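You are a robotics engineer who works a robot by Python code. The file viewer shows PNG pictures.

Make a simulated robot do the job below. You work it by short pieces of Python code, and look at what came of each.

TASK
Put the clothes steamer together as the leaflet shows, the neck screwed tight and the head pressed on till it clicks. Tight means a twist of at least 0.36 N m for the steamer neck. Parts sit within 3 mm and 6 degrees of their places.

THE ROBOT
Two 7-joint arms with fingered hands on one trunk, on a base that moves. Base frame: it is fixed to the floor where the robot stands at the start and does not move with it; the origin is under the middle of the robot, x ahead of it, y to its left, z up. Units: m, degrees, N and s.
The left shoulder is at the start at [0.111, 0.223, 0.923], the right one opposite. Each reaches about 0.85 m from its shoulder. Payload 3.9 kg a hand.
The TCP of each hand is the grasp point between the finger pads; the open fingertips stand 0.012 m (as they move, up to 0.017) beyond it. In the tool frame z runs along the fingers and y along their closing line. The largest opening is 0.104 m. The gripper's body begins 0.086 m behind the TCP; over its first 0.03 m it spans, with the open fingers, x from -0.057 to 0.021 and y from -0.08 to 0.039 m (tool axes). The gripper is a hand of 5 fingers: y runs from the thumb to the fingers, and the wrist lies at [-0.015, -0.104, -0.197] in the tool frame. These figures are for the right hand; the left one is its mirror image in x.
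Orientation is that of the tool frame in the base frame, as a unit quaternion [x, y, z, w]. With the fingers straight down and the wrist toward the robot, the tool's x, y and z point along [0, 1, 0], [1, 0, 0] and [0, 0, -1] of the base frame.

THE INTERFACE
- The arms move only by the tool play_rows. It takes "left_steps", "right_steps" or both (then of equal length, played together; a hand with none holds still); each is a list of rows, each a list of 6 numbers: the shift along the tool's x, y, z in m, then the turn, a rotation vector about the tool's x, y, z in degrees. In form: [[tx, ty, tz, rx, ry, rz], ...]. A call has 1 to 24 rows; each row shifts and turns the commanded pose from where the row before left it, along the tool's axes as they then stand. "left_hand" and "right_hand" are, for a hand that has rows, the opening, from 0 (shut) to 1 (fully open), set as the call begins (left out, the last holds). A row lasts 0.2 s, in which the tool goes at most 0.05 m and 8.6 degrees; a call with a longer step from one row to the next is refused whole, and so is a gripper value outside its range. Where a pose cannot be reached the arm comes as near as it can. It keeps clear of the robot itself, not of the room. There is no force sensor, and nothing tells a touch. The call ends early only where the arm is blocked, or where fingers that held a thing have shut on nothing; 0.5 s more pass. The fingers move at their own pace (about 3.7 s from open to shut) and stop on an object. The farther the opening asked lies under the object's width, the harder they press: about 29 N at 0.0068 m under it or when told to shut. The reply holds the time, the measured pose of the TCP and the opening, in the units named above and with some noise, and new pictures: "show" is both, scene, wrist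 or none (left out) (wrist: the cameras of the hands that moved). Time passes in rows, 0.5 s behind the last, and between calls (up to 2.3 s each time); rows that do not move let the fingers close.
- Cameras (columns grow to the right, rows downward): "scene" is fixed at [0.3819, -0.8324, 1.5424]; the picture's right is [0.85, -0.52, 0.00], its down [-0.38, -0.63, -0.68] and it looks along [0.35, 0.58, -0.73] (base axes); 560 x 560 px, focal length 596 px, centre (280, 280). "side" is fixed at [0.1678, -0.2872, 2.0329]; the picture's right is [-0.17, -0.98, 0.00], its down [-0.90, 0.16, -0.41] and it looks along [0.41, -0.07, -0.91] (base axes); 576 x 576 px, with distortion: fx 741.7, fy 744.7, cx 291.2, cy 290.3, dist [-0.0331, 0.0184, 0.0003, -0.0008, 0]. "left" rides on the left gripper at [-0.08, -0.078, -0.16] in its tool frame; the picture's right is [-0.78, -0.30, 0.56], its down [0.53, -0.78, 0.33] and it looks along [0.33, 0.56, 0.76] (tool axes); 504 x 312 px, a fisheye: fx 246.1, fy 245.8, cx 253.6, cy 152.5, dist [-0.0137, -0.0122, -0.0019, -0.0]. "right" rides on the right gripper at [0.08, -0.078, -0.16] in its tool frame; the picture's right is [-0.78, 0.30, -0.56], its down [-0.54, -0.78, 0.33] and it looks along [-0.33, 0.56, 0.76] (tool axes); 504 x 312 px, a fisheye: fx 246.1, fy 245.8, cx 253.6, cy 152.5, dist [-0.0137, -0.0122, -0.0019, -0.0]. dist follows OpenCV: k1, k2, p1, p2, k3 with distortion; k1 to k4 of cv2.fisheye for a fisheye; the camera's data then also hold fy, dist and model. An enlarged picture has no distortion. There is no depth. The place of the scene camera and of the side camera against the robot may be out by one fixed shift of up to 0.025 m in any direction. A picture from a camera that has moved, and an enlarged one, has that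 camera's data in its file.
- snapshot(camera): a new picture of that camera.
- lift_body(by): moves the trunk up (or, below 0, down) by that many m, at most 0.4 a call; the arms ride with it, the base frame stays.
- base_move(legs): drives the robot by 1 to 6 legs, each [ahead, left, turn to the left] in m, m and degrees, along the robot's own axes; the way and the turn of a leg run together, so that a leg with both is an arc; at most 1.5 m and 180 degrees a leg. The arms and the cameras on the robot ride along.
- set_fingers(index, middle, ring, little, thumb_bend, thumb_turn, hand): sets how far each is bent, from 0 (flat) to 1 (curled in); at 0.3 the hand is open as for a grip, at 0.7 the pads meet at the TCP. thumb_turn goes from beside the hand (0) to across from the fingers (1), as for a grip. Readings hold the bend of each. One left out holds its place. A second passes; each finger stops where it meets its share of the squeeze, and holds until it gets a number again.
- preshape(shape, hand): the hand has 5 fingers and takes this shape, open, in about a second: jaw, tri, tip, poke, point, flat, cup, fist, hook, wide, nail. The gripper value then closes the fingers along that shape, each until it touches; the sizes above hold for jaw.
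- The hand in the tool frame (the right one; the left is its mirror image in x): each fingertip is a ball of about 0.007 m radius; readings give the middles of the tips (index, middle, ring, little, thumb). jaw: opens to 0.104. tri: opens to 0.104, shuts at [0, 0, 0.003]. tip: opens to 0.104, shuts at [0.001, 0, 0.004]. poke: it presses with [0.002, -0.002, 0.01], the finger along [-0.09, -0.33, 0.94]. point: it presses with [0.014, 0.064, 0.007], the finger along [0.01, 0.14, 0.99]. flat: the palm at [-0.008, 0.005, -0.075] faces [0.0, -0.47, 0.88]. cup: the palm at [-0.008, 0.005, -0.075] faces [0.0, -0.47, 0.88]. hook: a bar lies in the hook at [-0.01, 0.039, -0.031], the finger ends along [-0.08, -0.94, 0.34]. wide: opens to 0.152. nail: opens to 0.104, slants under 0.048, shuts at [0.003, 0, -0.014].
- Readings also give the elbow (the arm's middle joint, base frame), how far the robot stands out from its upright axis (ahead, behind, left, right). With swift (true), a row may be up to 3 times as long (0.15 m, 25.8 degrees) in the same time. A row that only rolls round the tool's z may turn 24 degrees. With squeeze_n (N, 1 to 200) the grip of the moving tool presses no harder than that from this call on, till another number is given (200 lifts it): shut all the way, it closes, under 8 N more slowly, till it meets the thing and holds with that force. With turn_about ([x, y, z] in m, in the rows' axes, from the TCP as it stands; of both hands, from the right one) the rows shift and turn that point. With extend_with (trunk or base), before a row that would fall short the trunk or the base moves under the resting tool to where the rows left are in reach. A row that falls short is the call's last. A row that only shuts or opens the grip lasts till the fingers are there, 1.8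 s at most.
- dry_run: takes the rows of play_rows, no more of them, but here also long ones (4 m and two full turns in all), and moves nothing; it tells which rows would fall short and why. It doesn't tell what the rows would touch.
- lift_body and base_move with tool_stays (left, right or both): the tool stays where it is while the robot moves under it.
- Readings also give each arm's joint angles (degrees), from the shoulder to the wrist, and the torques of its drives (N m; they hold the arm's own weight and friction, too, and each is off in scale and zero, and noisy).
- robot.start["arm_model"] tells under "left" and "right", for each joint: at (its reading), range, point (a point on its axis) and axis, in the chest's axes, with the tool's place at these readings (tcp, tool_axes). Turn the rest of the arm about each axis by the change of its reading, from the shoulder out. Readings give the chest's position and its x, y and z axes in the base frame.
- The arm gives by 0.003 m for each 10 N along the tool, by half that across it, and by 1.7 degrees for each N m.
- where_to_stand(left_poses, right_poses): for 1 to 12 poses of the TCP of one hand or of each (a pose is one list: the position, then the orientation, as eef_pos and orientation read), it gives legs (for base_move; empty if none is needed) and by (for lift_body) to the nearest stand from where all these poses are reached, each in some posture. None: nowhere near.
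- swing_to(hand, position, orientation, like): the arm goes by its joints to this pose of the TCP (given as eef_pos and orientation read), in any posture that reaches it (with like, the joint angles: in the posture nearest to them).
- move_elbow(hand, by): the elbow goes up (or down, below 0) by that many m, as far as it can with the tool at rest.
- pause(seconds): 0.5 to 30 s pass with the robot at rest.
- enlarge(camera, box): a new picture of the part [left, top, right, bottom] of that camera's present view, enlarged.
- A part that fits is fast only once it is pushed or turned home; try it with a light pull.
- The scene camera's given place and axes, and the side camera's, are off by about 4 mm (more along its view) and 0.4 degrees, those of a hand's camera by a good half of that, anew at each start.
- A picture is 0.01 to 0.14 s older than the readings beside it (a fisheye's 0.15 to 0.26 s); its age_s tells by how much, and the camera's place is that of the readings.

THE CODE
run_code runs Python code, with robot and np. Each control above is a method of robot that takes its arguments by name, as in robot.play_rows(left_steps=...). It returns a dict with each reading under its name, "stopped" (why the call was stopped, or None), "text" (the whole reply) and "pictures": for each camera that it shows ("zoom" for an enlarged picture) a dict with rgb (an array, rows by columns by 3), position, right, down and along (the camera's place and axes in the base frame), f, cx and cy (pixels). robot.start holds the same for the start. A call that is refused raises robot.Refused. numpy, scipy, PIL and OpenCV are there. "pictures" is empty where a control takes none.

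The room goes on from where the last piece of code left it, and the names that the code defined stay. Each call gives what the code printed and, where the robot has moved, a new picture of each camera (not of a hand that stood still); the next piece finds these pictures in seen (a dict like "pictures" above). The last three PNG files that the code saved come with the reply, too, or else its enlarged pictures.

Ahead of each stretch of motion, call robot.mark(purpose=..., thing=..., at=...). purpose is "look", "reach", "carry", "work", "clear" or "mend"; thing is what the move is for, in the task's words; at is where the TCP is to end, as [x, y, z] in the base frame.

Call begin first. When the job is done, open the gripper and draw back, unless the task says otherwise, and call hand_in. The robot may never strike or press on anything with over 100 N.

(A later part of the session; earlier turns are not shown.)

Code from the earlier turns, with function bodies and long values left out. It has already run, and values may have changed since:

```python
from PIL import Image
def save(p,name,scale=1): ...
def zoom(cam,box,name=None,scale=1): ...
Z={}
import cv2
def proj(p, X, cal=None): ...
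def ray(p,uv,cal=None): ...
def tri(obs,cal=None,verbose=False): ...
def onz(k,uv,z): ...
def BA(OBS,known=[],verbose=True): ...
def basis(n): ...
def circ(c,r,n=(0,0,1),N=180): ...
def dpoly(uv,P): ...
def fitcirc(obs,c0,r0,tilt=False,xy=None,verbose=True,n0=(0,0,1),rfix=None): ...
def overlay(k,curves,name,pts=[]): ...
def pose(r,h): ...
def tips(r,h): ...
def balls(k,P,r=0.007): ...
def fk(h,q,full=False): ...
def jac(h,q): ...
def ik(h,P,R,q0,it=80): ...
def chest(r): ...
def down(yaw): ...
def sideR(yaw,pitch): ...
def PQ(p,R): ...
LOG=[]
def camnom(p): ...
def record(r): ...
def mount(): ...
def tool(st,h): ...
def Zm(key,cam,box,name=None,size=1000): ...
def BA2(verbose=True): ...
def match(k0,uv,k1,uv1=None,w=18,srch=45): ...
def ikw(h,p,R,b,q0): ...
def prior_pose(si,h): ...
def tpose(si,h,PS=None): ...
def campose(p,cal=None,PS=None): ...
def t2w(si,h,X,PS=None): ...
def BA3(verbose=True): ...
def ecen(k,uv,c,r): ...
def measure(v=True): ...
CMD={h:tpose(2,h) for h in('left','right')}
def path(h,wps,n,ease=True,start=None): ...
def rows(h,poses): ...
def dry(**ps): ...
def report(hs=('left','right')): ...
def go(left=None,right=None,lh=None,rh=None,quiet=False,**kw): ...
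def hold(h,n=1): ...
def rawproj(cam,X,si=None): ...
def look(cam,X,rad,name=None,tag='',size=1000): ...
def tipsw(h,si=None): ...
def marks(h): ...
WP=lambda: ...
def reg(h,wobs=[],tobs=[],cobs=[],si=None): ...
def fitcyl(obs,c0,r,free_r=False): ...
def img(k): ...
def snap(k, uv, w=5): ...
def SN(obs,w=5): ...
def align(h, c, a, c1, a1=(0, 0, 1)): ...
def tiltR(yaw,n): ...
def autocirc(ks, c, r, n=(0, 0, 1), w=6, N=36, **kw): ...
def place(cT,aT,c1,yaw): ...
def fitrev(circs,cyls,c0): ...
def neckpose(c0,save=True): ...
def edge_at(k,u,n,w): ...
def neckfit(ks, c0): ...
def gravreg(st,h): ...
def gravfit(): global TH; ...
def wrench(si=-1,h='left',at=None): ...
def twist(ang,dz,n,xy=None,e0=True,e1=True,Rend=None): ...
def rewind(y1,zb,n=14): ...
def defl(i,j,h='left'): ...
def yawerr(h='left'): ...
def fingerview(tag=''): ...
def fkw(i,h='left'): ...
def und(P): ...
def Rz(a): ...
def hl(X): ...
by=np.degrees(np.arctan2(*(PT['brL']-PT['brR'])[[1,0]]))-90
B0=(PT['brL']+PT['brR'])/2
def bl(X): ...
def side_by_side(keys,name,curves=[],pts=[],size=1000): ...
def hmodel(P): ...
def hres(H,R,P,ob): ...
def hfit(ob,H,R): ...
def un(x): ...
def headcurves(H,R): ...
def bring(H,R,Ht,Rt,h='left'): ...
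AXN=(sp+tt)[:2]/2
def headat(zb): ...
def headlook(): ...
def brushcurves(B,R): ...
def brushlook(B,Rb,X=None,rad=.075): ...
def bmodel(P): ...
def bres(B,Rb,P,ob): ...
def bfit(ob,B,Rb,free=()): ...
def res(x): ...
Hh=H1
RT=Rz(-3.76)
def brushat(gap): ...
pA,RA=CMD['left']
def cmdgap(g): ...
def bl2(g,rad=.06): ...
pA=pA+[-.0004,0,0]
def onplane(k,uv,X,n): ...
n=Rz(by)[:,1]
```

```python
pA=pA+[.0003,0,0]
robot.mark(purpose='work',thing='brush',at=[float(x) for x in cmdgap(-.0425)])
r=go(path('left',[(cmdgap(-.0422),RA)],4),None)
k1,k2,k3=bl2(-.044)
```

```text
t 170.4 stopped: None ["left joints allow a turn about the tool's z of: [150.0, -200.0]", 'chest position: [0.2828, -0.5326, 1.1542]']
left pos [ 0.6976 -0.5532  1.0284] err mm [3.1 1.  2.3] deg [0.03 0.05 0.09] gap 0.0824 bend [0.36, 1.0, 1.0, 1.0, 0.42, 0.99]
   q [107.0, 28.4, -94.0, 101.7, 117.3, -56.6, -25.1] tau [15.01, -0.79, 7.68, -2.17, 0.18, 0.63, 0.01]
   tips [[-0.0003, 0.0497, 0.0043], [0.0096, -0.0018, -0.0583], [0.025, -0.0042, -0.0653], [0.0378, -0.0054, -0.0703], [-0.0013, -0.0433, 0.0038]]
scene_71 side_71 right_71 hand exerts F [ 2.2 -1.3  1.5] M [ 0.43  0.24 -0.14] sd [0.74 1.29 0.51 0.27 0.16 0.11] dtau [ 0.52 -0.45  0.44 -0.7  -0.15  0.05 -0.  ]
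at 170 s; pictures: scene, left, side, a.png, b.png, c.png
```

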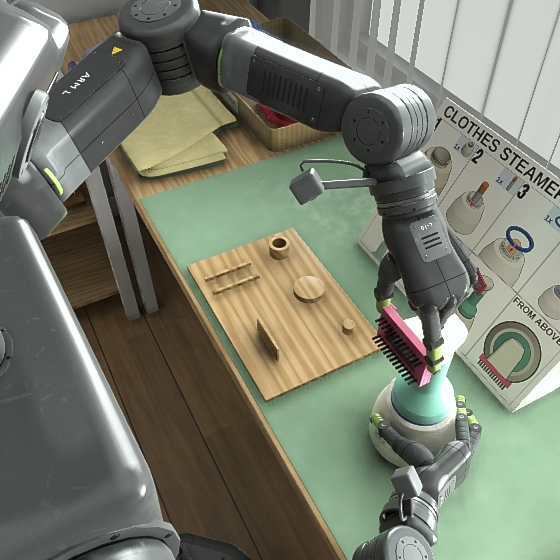

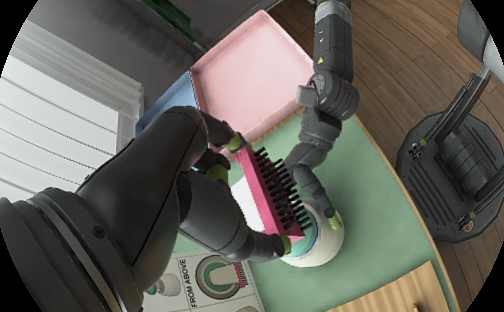

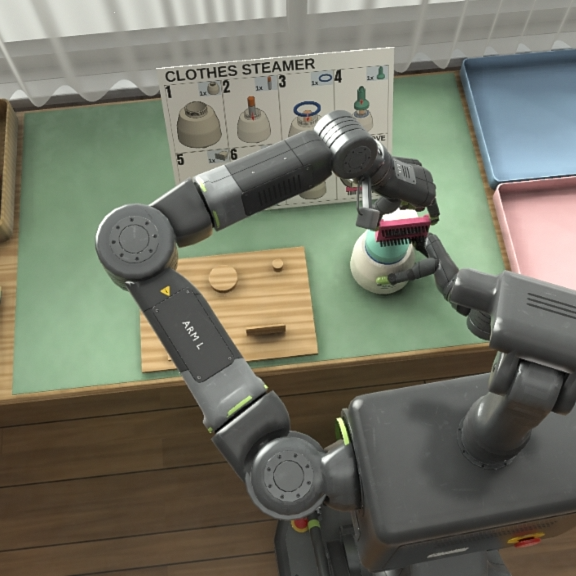

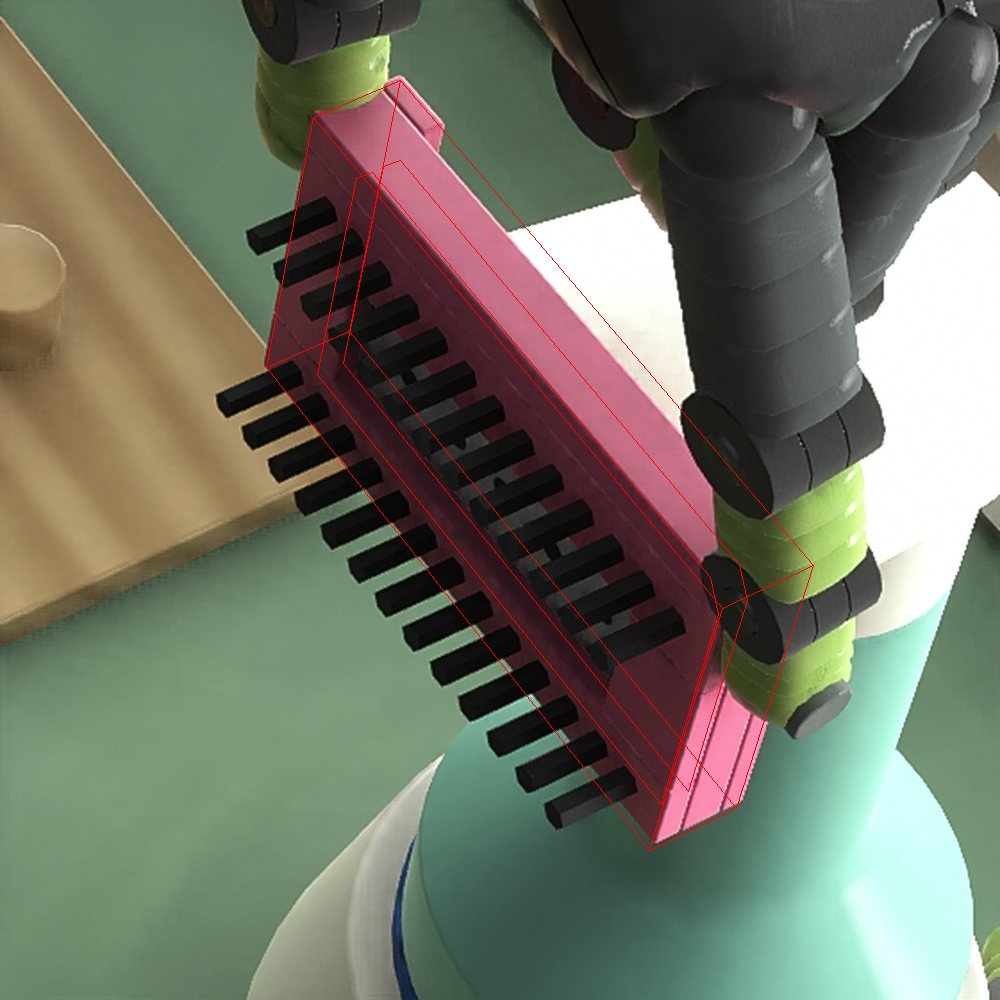

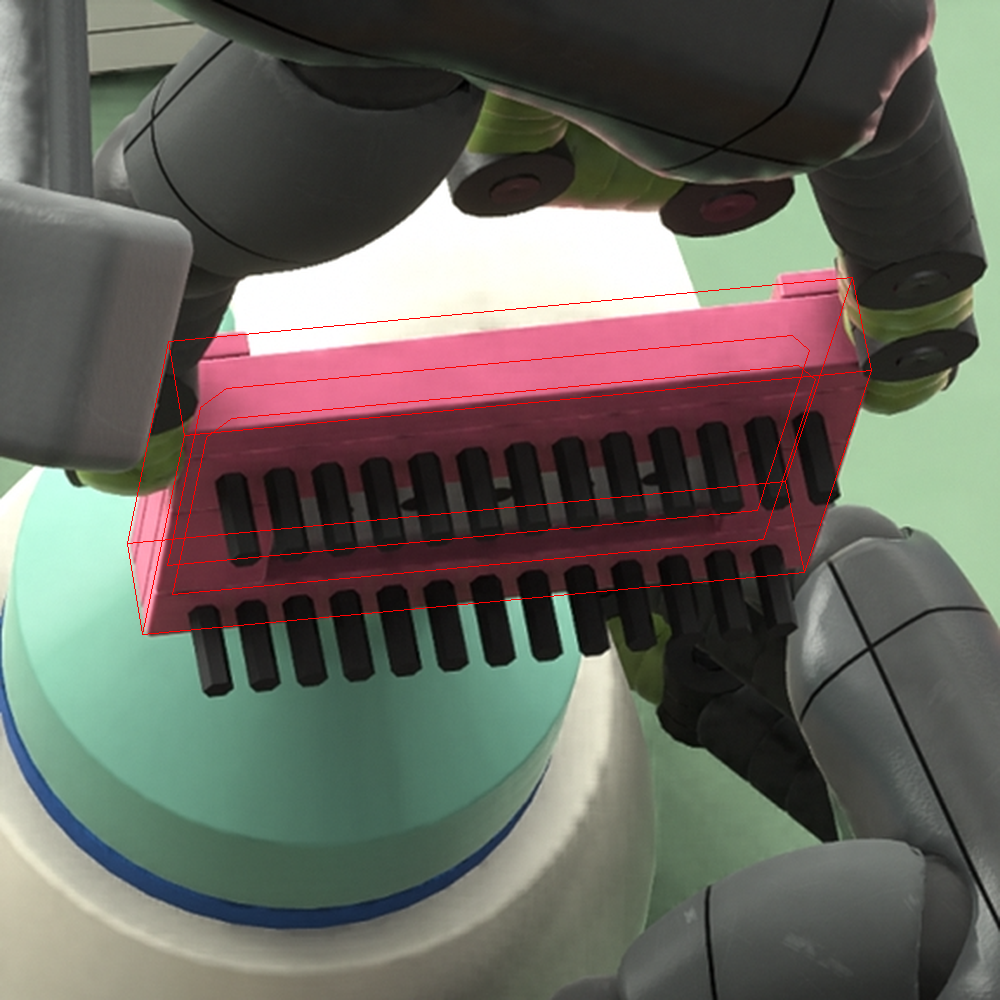

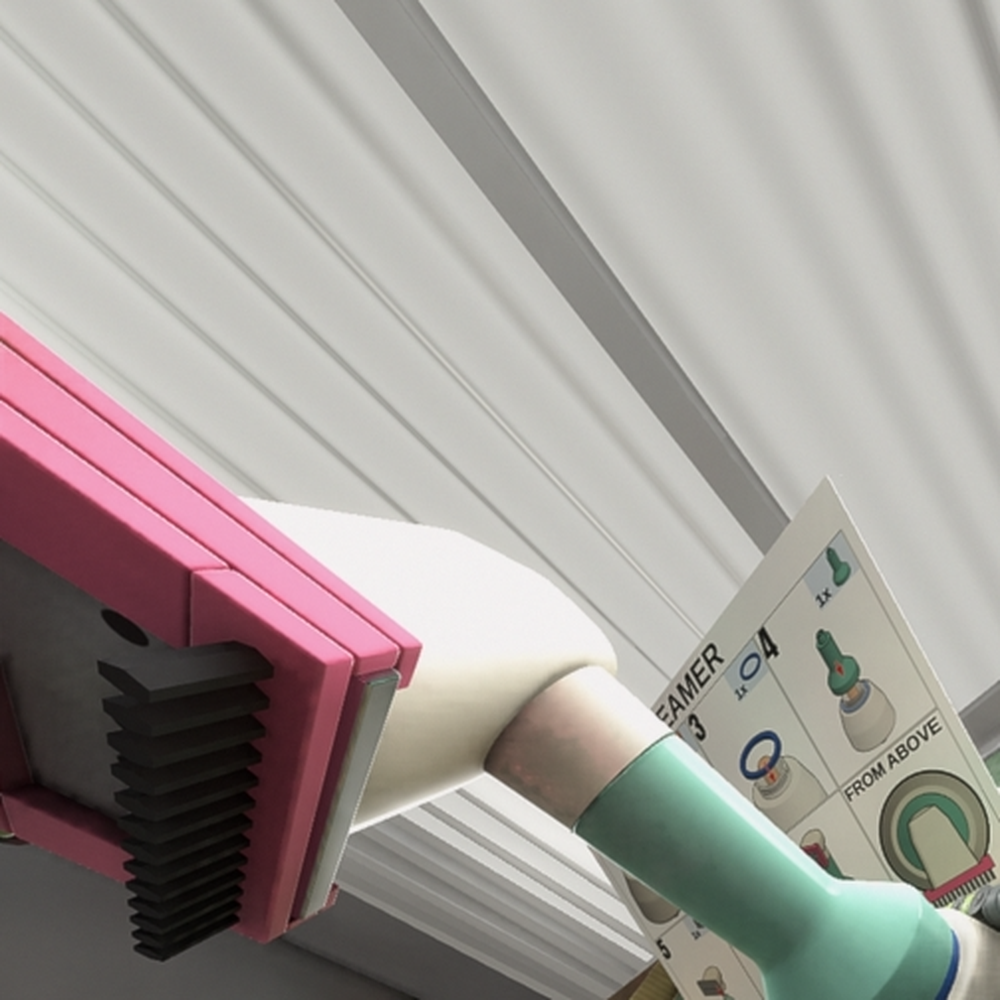

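```python
def unwrap(k,r,z,a0=-180,a1=180,n=1440,ax=AXN):
    a=np.radians(np.linspace(a0,a1,n));out=[]
    for rr,zz in zip(r,z):
        X=np.c_[ax[0]+rr*np.cos(a),ax[1]+rr*np.sin(a),np.full(n,zz)];out.append(proj(Z[k],X)/Z[k]['s']-.5)
    m=np.array(out,np.float32);return cv2.remap(Z[k]['rgb'],m[...,0],m[...,1],cv2.INTER_CUBIC)
def rewarp(k,kref):
    g=np.array([[0,0],[1000,0],[1000,1000],[0,1000],[500,500]],float)
    q=np.array([proj(Z[k],ray(Z[kref],u)[0]+ray(Z[kref],u)[1]) for u in g])/Z[k]['s']-.5
    Hm,_=cv2.findHomography(g-.5,q);return cv2.warpPerspective(Z[k]['rgb'],Hm,(1000,1000),flags=cv2.INTER_CUBIC|cv2.WARP_INVERSE_MAP)
for nm,a,b in(('a.png','side_68','side_71'),('b.png','scene_68','scene_71')):
    A=rewarp(a,b).astype(float);B=rewarp(b,b).astype(float)
    Image.fromarray(np.clip(128+4*cv2.GaussianBlur(B-A,(0,0),1.5),0,255).astype(np.uint8)).save(nm)
ims=[cv2.resize(Z[k]['rgb'],(500,500),interpolation=cv2.INTER_AREA) for k in('right_56','right_57','right_58','right_59')]
Image.fromarray(np.vstack([np.hstack(ims[:2]),np.hstack(ims[2:])])).save('c.png')
for i in (57,58,59): wrench(i)
```

```text
hand exerts F [ 1.6 -1.5 -8.6] M [0.12 0.07 0.01] sd [0.89 1.21 0.49 0.25 0.18 0.13] dtau [-3.91 -0.68 -3.07  0.1  -0.73 -0.32 -0.07]
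hand exerts F [ -0.4  -2.4 -14.6] M [ 0.09 -0.44  0.37] sd [0.89 1.21 0.49 0.25 0.18 0.12] dtau [-6.5  -1.15 -4.97  0.92 -1.14 -0.47 -0.05]
hand exerts F [ -0.8  -2.8 -21.7] M [ 0.14 -0.48  0.37] sd [0.89 1.21 0.49 0.25 0.18 0.12] dtau [-9.95 -1.6  -7.62  1.46 -1.58 -1.03 -0.12]
at 170 s; pictures: a.png, b.png, c.png
```

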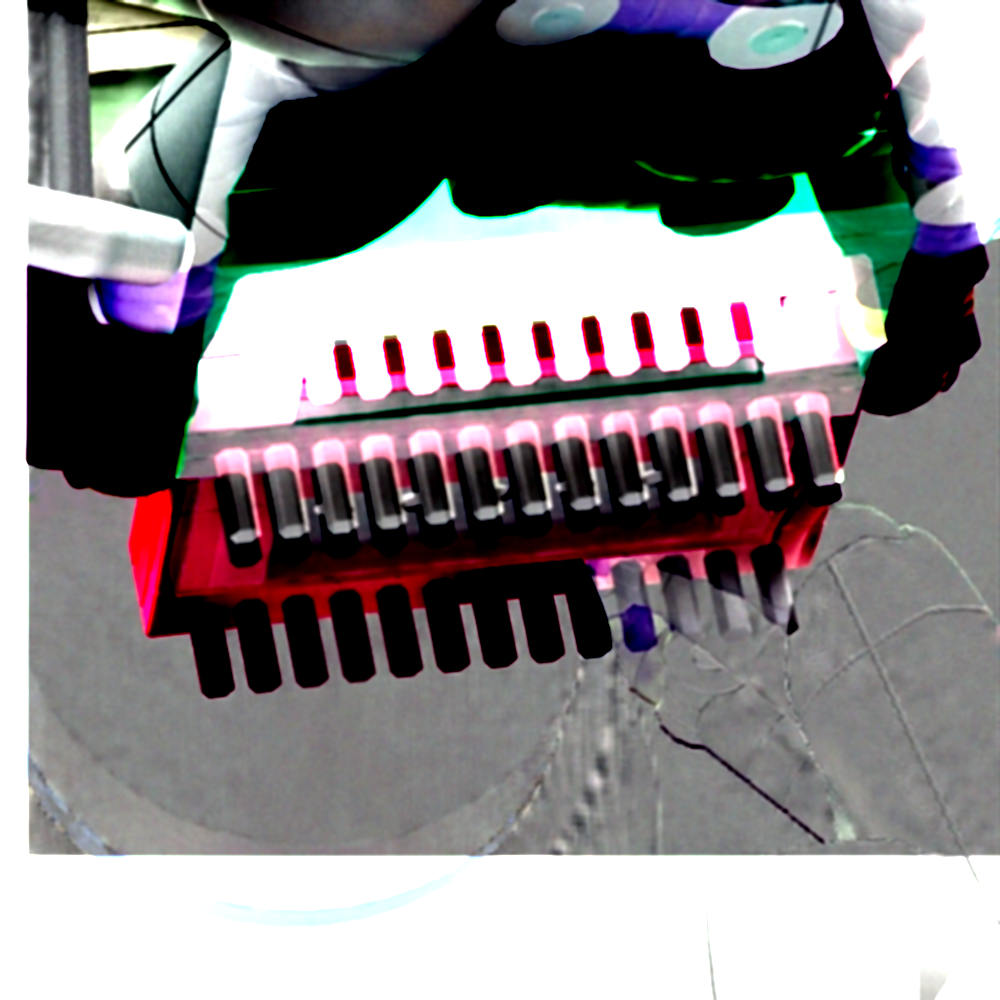

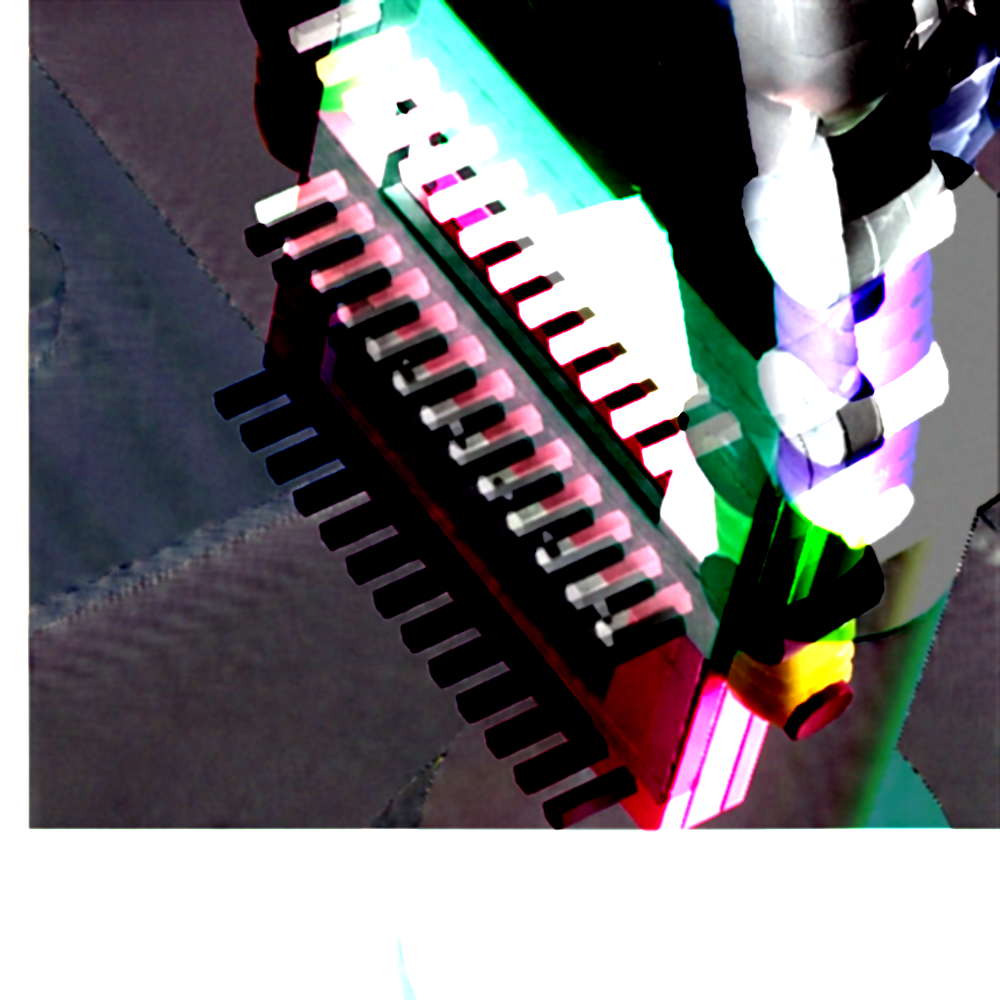

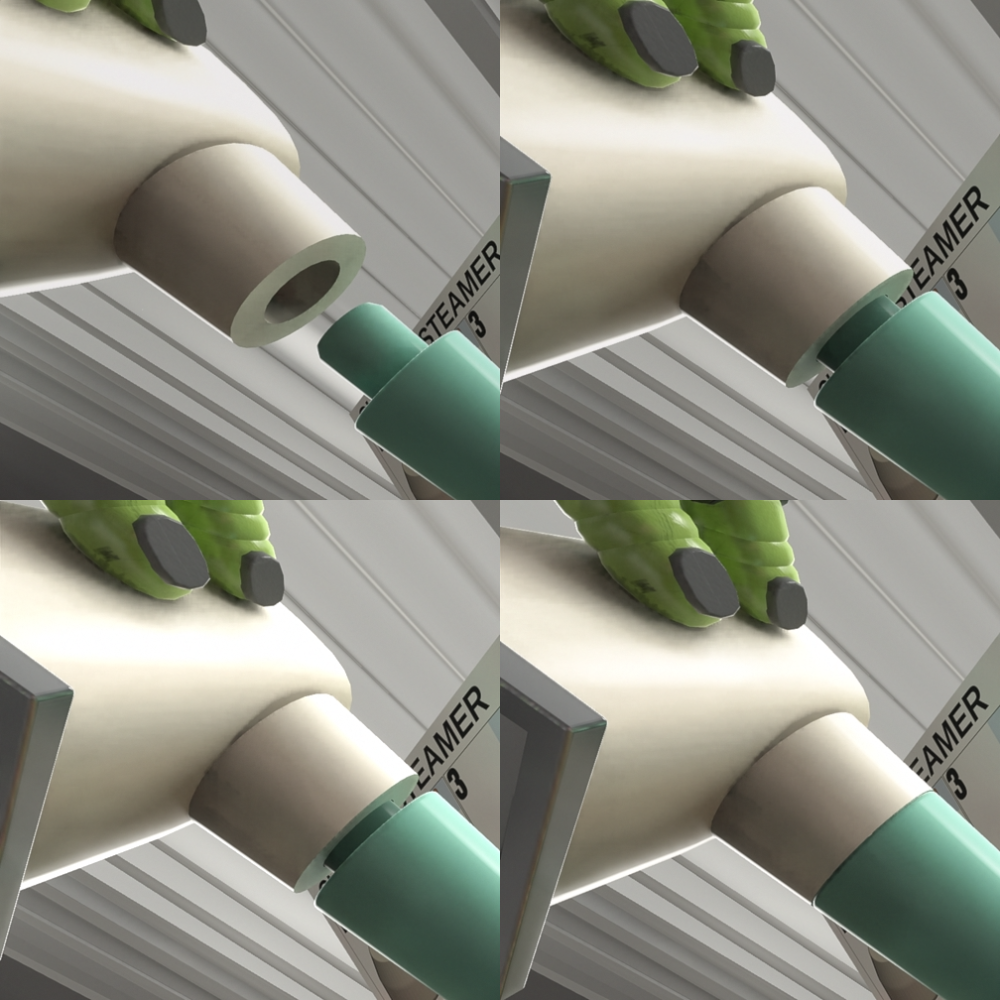

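```python
pA=pA+[-.0006,0,0]
robot.mark(purpose='work',thing='brush',at=[float(x) for x in cmdgap(-.045)])
r=go(path('left',[(cmdgap(-.0462),RA)],2),None)
k1,k2,k3=bl2(-.044);report(['right'])
pl,Rl=CMD['left'];pr,Rr=CMD['right'];print(pr,Rr[:,2])
PLr=path('left',[(pl+[0,0,.04],Rl),(pl+[-.02,.04,.07],Rl),(pl+[-.07,.17,.08],Rl)],11)
PRr=path('right',[(pr-.085*Rr[:,2],Rr),(pr-.125*Rr[:,2]+[0,0,.015],Rr)],11)
dry(left=PLr,right=PRr);print(PRr[-1][0],PRr[-1][0]+Rr@[-.015,-.104,-.197])
```

```text
t 171.1 stopped: None ["left joints allow a turn about the tool's z of: [150.0, -200.0]", 'chest position: [0.2826, -0.5326, 1.1543]']
left pos [ 0.6957 -0.5533  1.025 ] err mm [1.8 0.9 3. ] deg [ 0.09 -0.02  0.14] gap 0.0824 bend [0.36, 1.0, 1.0, 1.0, 0.42, 0.99]
   q [106.8, 28.5, -94.2, 102.1, 116.9, -56.3, -24.8] tau [13.75, -1.38, 6.49, -1.24, 0.04, 0.56, 0.01]
   tips [[-0.0003, 0.0497, 0.0043], [0.0096, -0.0018, -0.0583], [0.025, -0.0042, -0.0653], [0.0378, -0.0054, -0.0703], [-0.0013, -0.0433, 0.0038]]
scene_72 side_72 right_72 hand exerts F [ 0.1 -2.2 -2.5] M [ 0.33 -0.17  0.11] sd [0.73 1.29 0.51 0.27 0.16 0.11] dtau [-0.73 -1.04 -0.75  0.21 -0.28 -0.02 -0.  ]
right pos [ 0.7502 -0.5632  0.8242] err mm [ 3.3 -1.5  4.4] deg [ 0.23 -0.27 -0.51] gap 0.0972 bend [0.28, 0.3, 0.29, 0.29, 0.35, 0.97]
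   q [13.8, 36.4, -49.5, 109.9, -31.4, -21.8, 145.9] tau [4.94, 2.61, 1.85, 5.67, -0.36, 0.72, -0.25]
   tips [[0.0072, 0.0609, 0.002], [-0.0105, 0.0596, 0.0045], [-0.0266, 0.0611, -0.0006], [-0.0428, 0.0589, -0.0208], [-0.0002, -0.0595, 0.0011]]
[ 0.7469 -0.5617  0.8197] [ 0.3304  0.9077 -0.2588]
left_steps 11 max step 0.0324 0.0
right_steps 11 max step 0.0162 0.0
every row is in reach
left fingertips at the last pose, as now bent (base frame): [[0.623, -0.433, 1.098], [0.635, -0.383, 1.162], [0.651, -0.382, 1.169], [0.663, -0.381, 1.174], [0.628, -0.341, 1.1]]
right fingertips at the last pose, as now bent (base frame): [[0.765, -0.691, 0.876], [0.763, -0.693, 0.859], [0.762, -0.701, 0.843], [0.751, -0.723, 0.833], [0.651, -0.652, 0.869]]
[ 0.7056 -0.6752  0.8671] [ 0.5415 -0.822   0.9036]
at 171 s; pictures: scene, side, a.png, b.png, c.png
```

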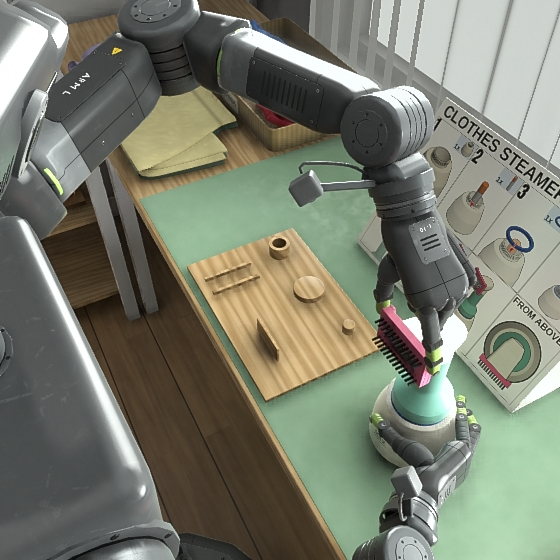

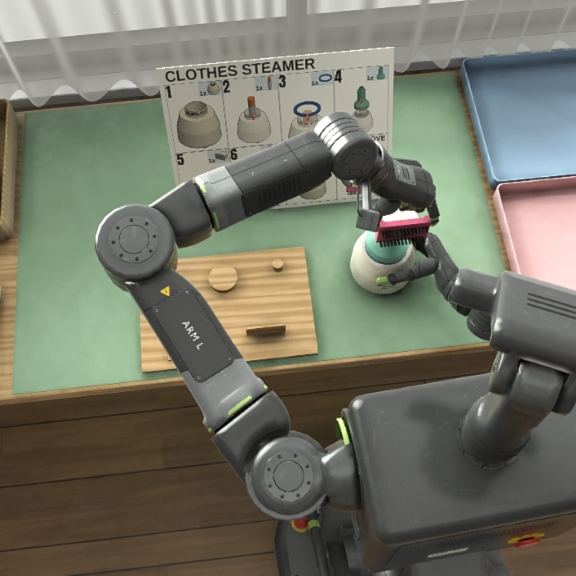

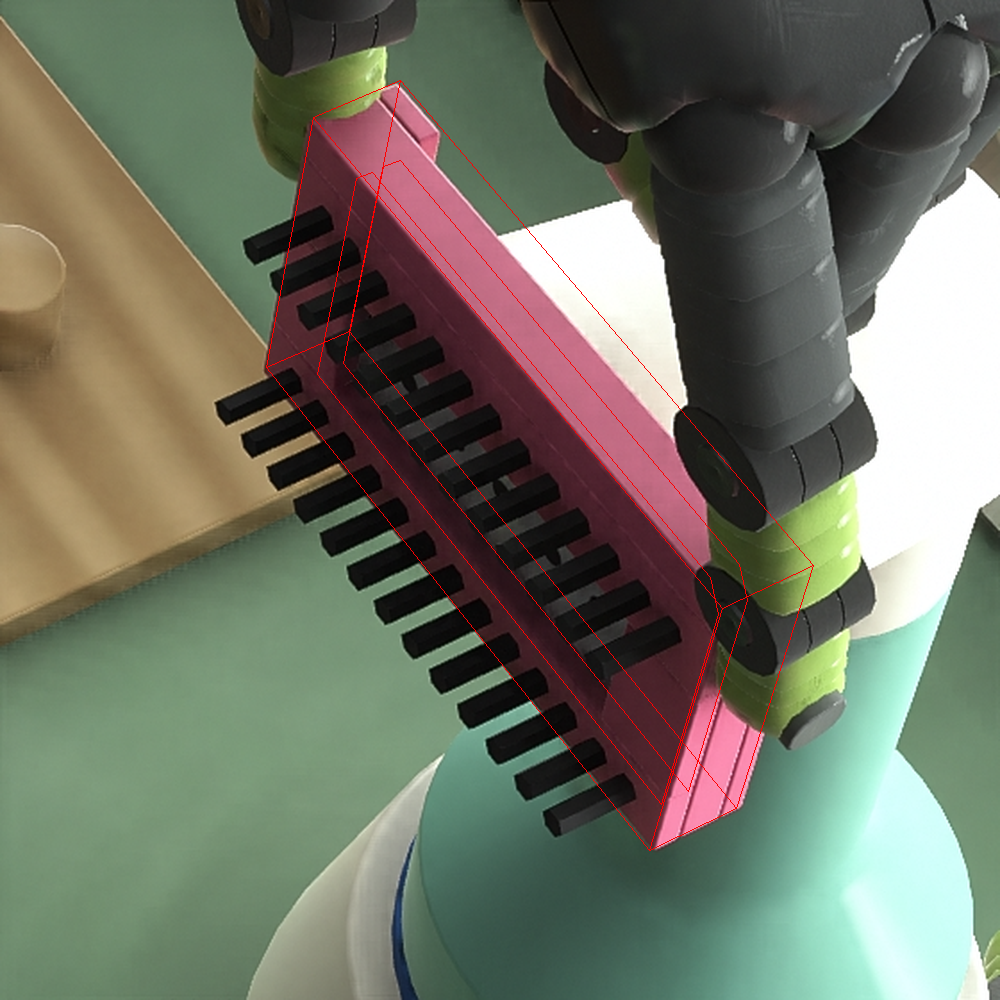

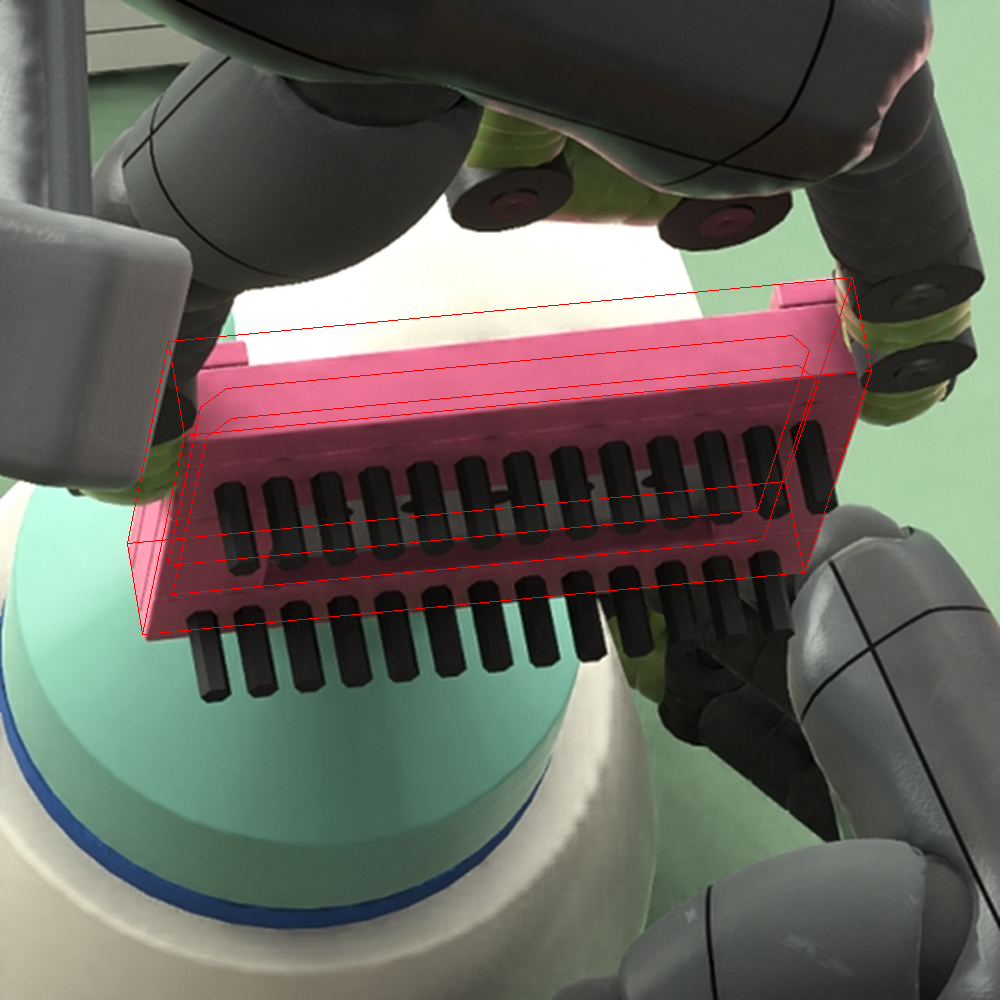

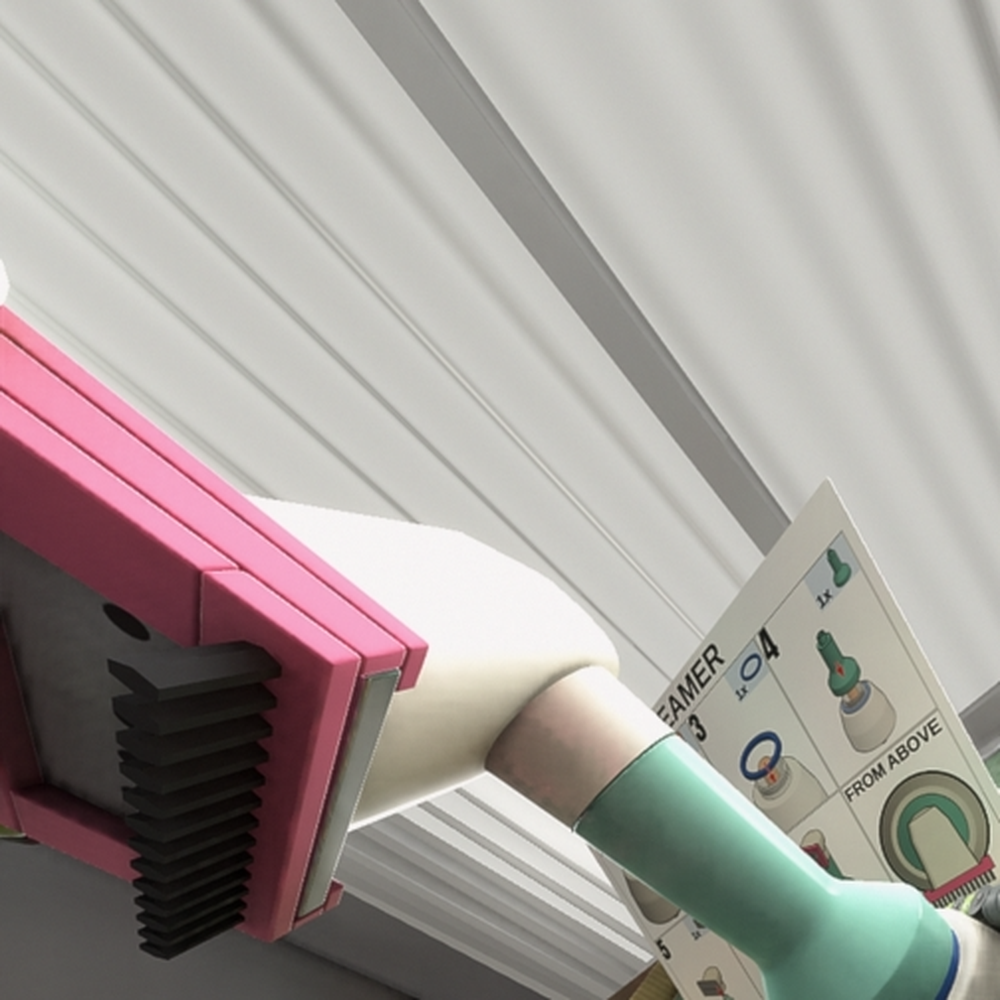

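```python
robot.mark(purpose='clear',thing='clothes steamer',at=[float(x) for x in PLr[-1][0]])
r=go(hold('left',1),hold('right',1),lh=1.0,rh=1.0,quiet=True)
gl,gr=LOG[-1]['left_finger_gap'],LOG[-1]['right_finger_gap'];print(gl,gr,r['time_s'])
if gl>.095 and gr>.125:
    r=go(PLr,PRr,lh=1.0,rh=1.0)
X=np.r_[AXN,.9]-[.015,0,0]
k1=look('scene',X,.15,'a.png');k2=look('side',X+[.03,0,0],.16,'b.png');k3=look('right',X,.15,'c.png')
```

```text
0.1043 0.1518 173.8
t 177.2 stopped: None ["left joints allow a turn about the tool's z of: [150.0, -220.0]", "right joints allow a turn about the tool's z of: [180.0, -360.0]", 'chest position: [0.2821, -0.5316, 1.1537]']
left pos [ 0.6258 -0.3833  1.1035] err mm [1.8 0.9 1.4] deg [-0.05 -0.07  0.1 ] gap 0.0984 bend [0.31, 0.93, 0.95, 0.96, 0.3, 0.97]
   q [114.2, 59.3, -85.6, 117.8, 129.9, -73.7, -32.3] tau [9.77, -4.43, 6.42, -2.33, 0.5, 0.51, -0.01]
   tips [[-0.0012, 0.0579, 0.0012], [0.0091, -0.002, -0.0476], [0.0253, -0.0075, -0.0557], [0.0358, -0.0091, -0.0612], [-0.0004, -0.0584, 0.0025]]
right pos [ 0.7066 -0.6744  0.8682] err mm [1.  0.7 1.1] deg [ 0.11 -0.16 -0.05] gap 0.1518 bend [0.14, 0.16, 0.12, 0.0, 0.0, 1.0]
   q [-4.0, 54.7, -29.3, 122.9, -23.9, -12.4, 147.1] tau [5.16, 7.24, 4.74, 5.99, -0.48, 0.45, -0.1]
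   tips [[0.005, 0.0831, -0.0151], [-0.0101, 0.0822, -0.0129], [-0.028, 0.0846, -0.017], [-0.0445, 0.0767, -0.0365], [0.0001, -0.083, -0.0154]]
scene_74 side_74 right_74
at 177 s; pictures: scene, right, left, side, a.png, b.png, c.png
```

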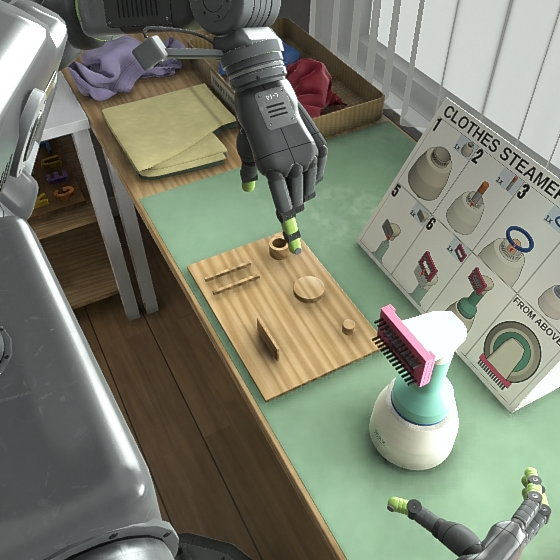

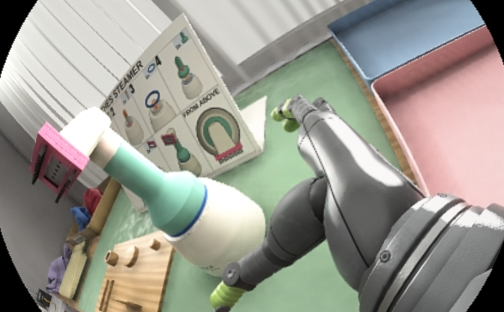

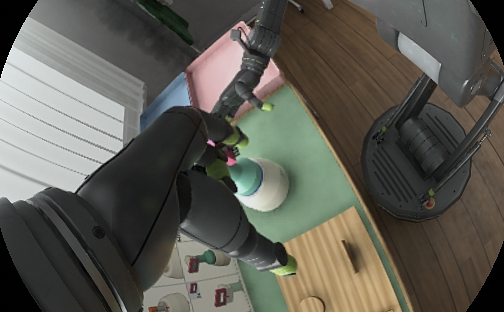

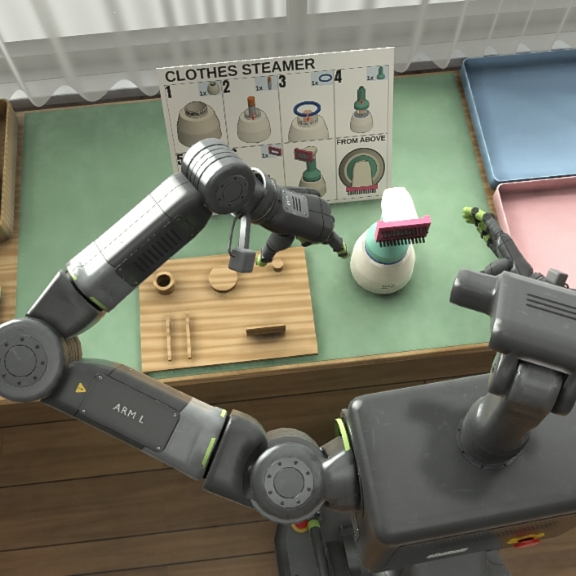

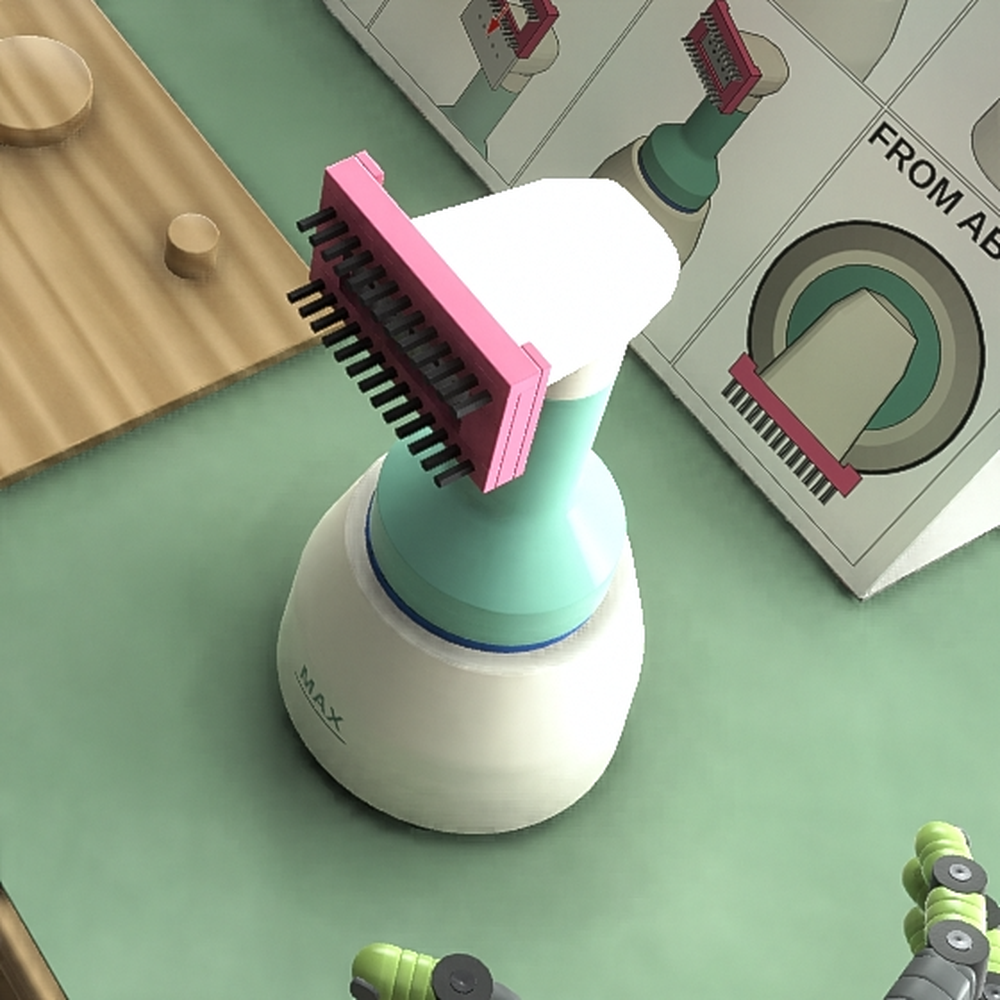

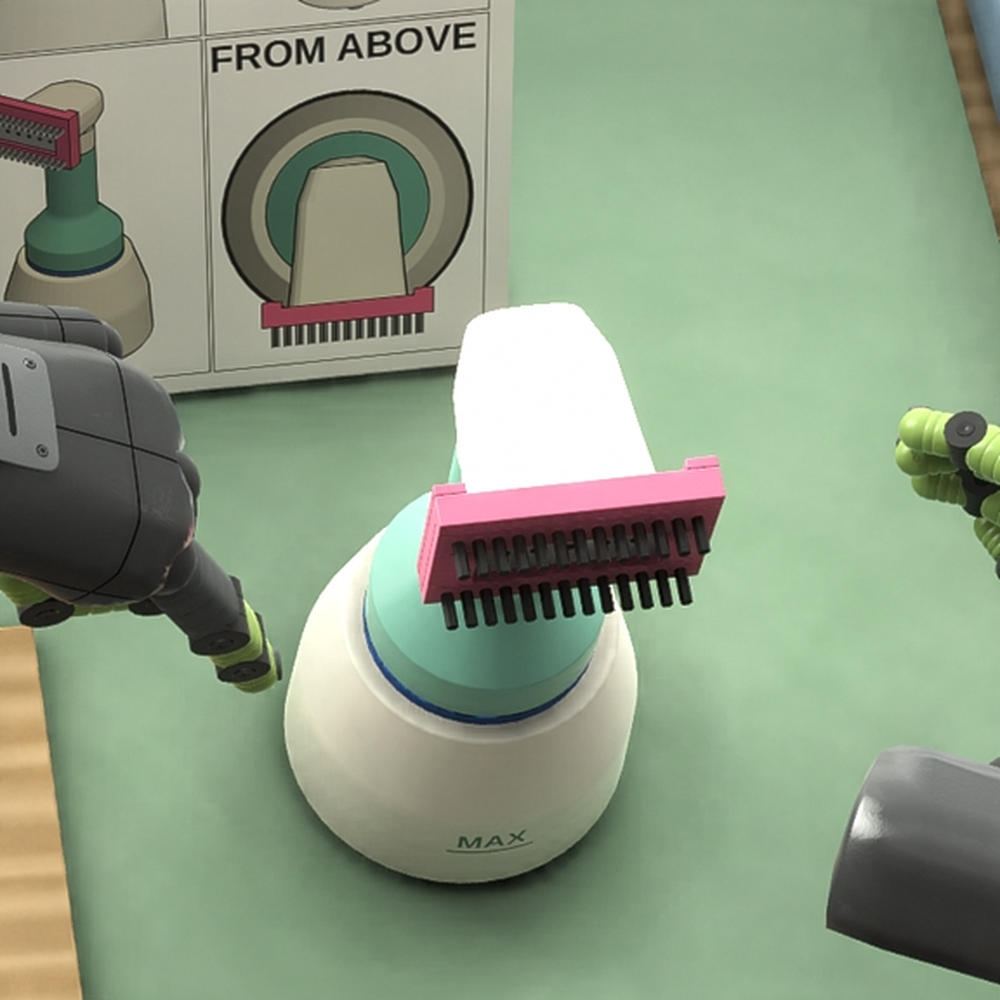

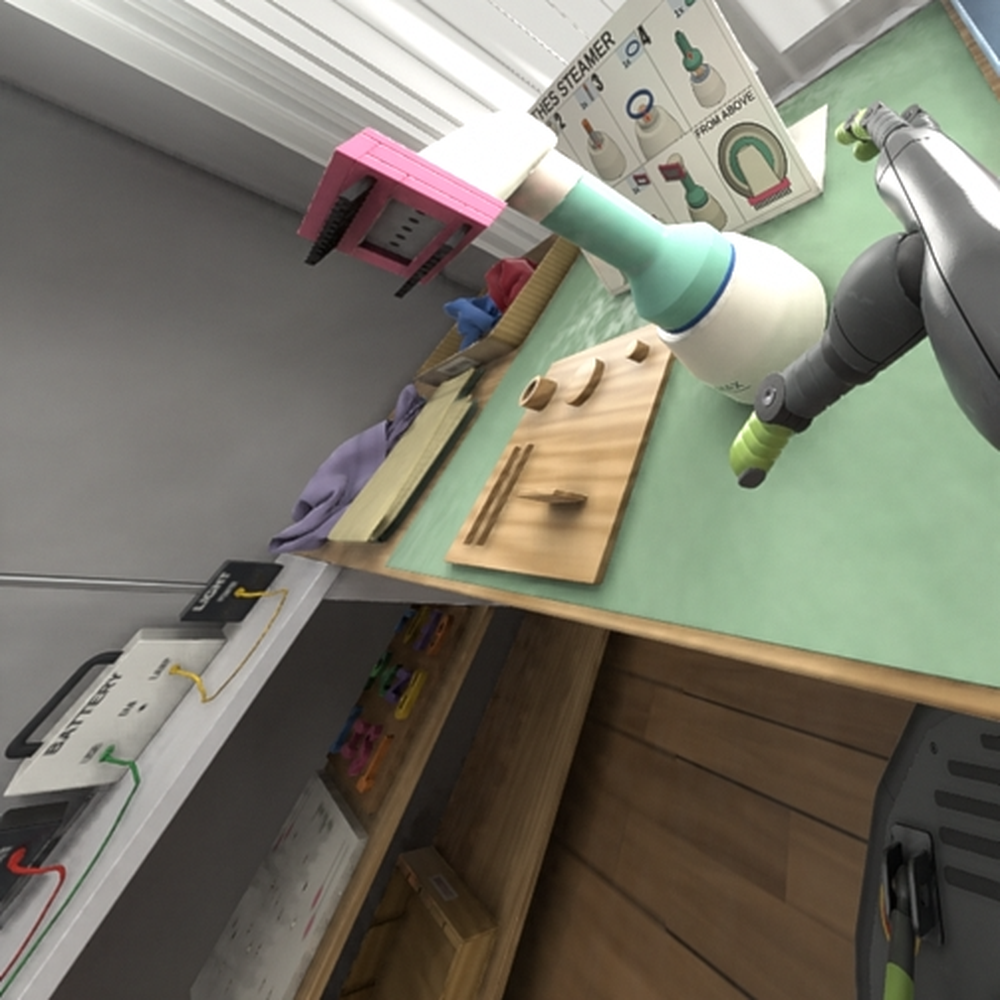

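```python
X=Hh+[.015,0,-.005]
cv=brushcurves(brushat(-.044),RT)+headcurves(Hh,RT)[-1:]
ka=look('scene',X,.07,tag='f');overlay(ka,cv,'a.png');kb=look('side',X,.07,tag='f');overlay(kb,cv,'b.png');kc=look('right',X+[.01,0,-.005],.058,'c.png',tag='f')
a=tri([(k1,(294,672)),(k2,(446,851))],verbose=True);b=tri([(k1,(346,744)),(k2,(533,842))],verbose=True)
m=(a+b)/2;print('MAX mark direction',np.degrees(np.arctan2(*(AXN-m[:2])[::-1])))
```

```text
scene_74f side_74f right_74f [ 0.6922 -0.5422  0.7938] [np.float64(0.11), np.float64(0.11)]
[ 0.6908 -0.5722  0.7935] [np.float64(0.09), np.float64(0.09)]
MAX mark direction -3.684026157736798
at 177 s; pictures: a.png, b.png, c.png
```

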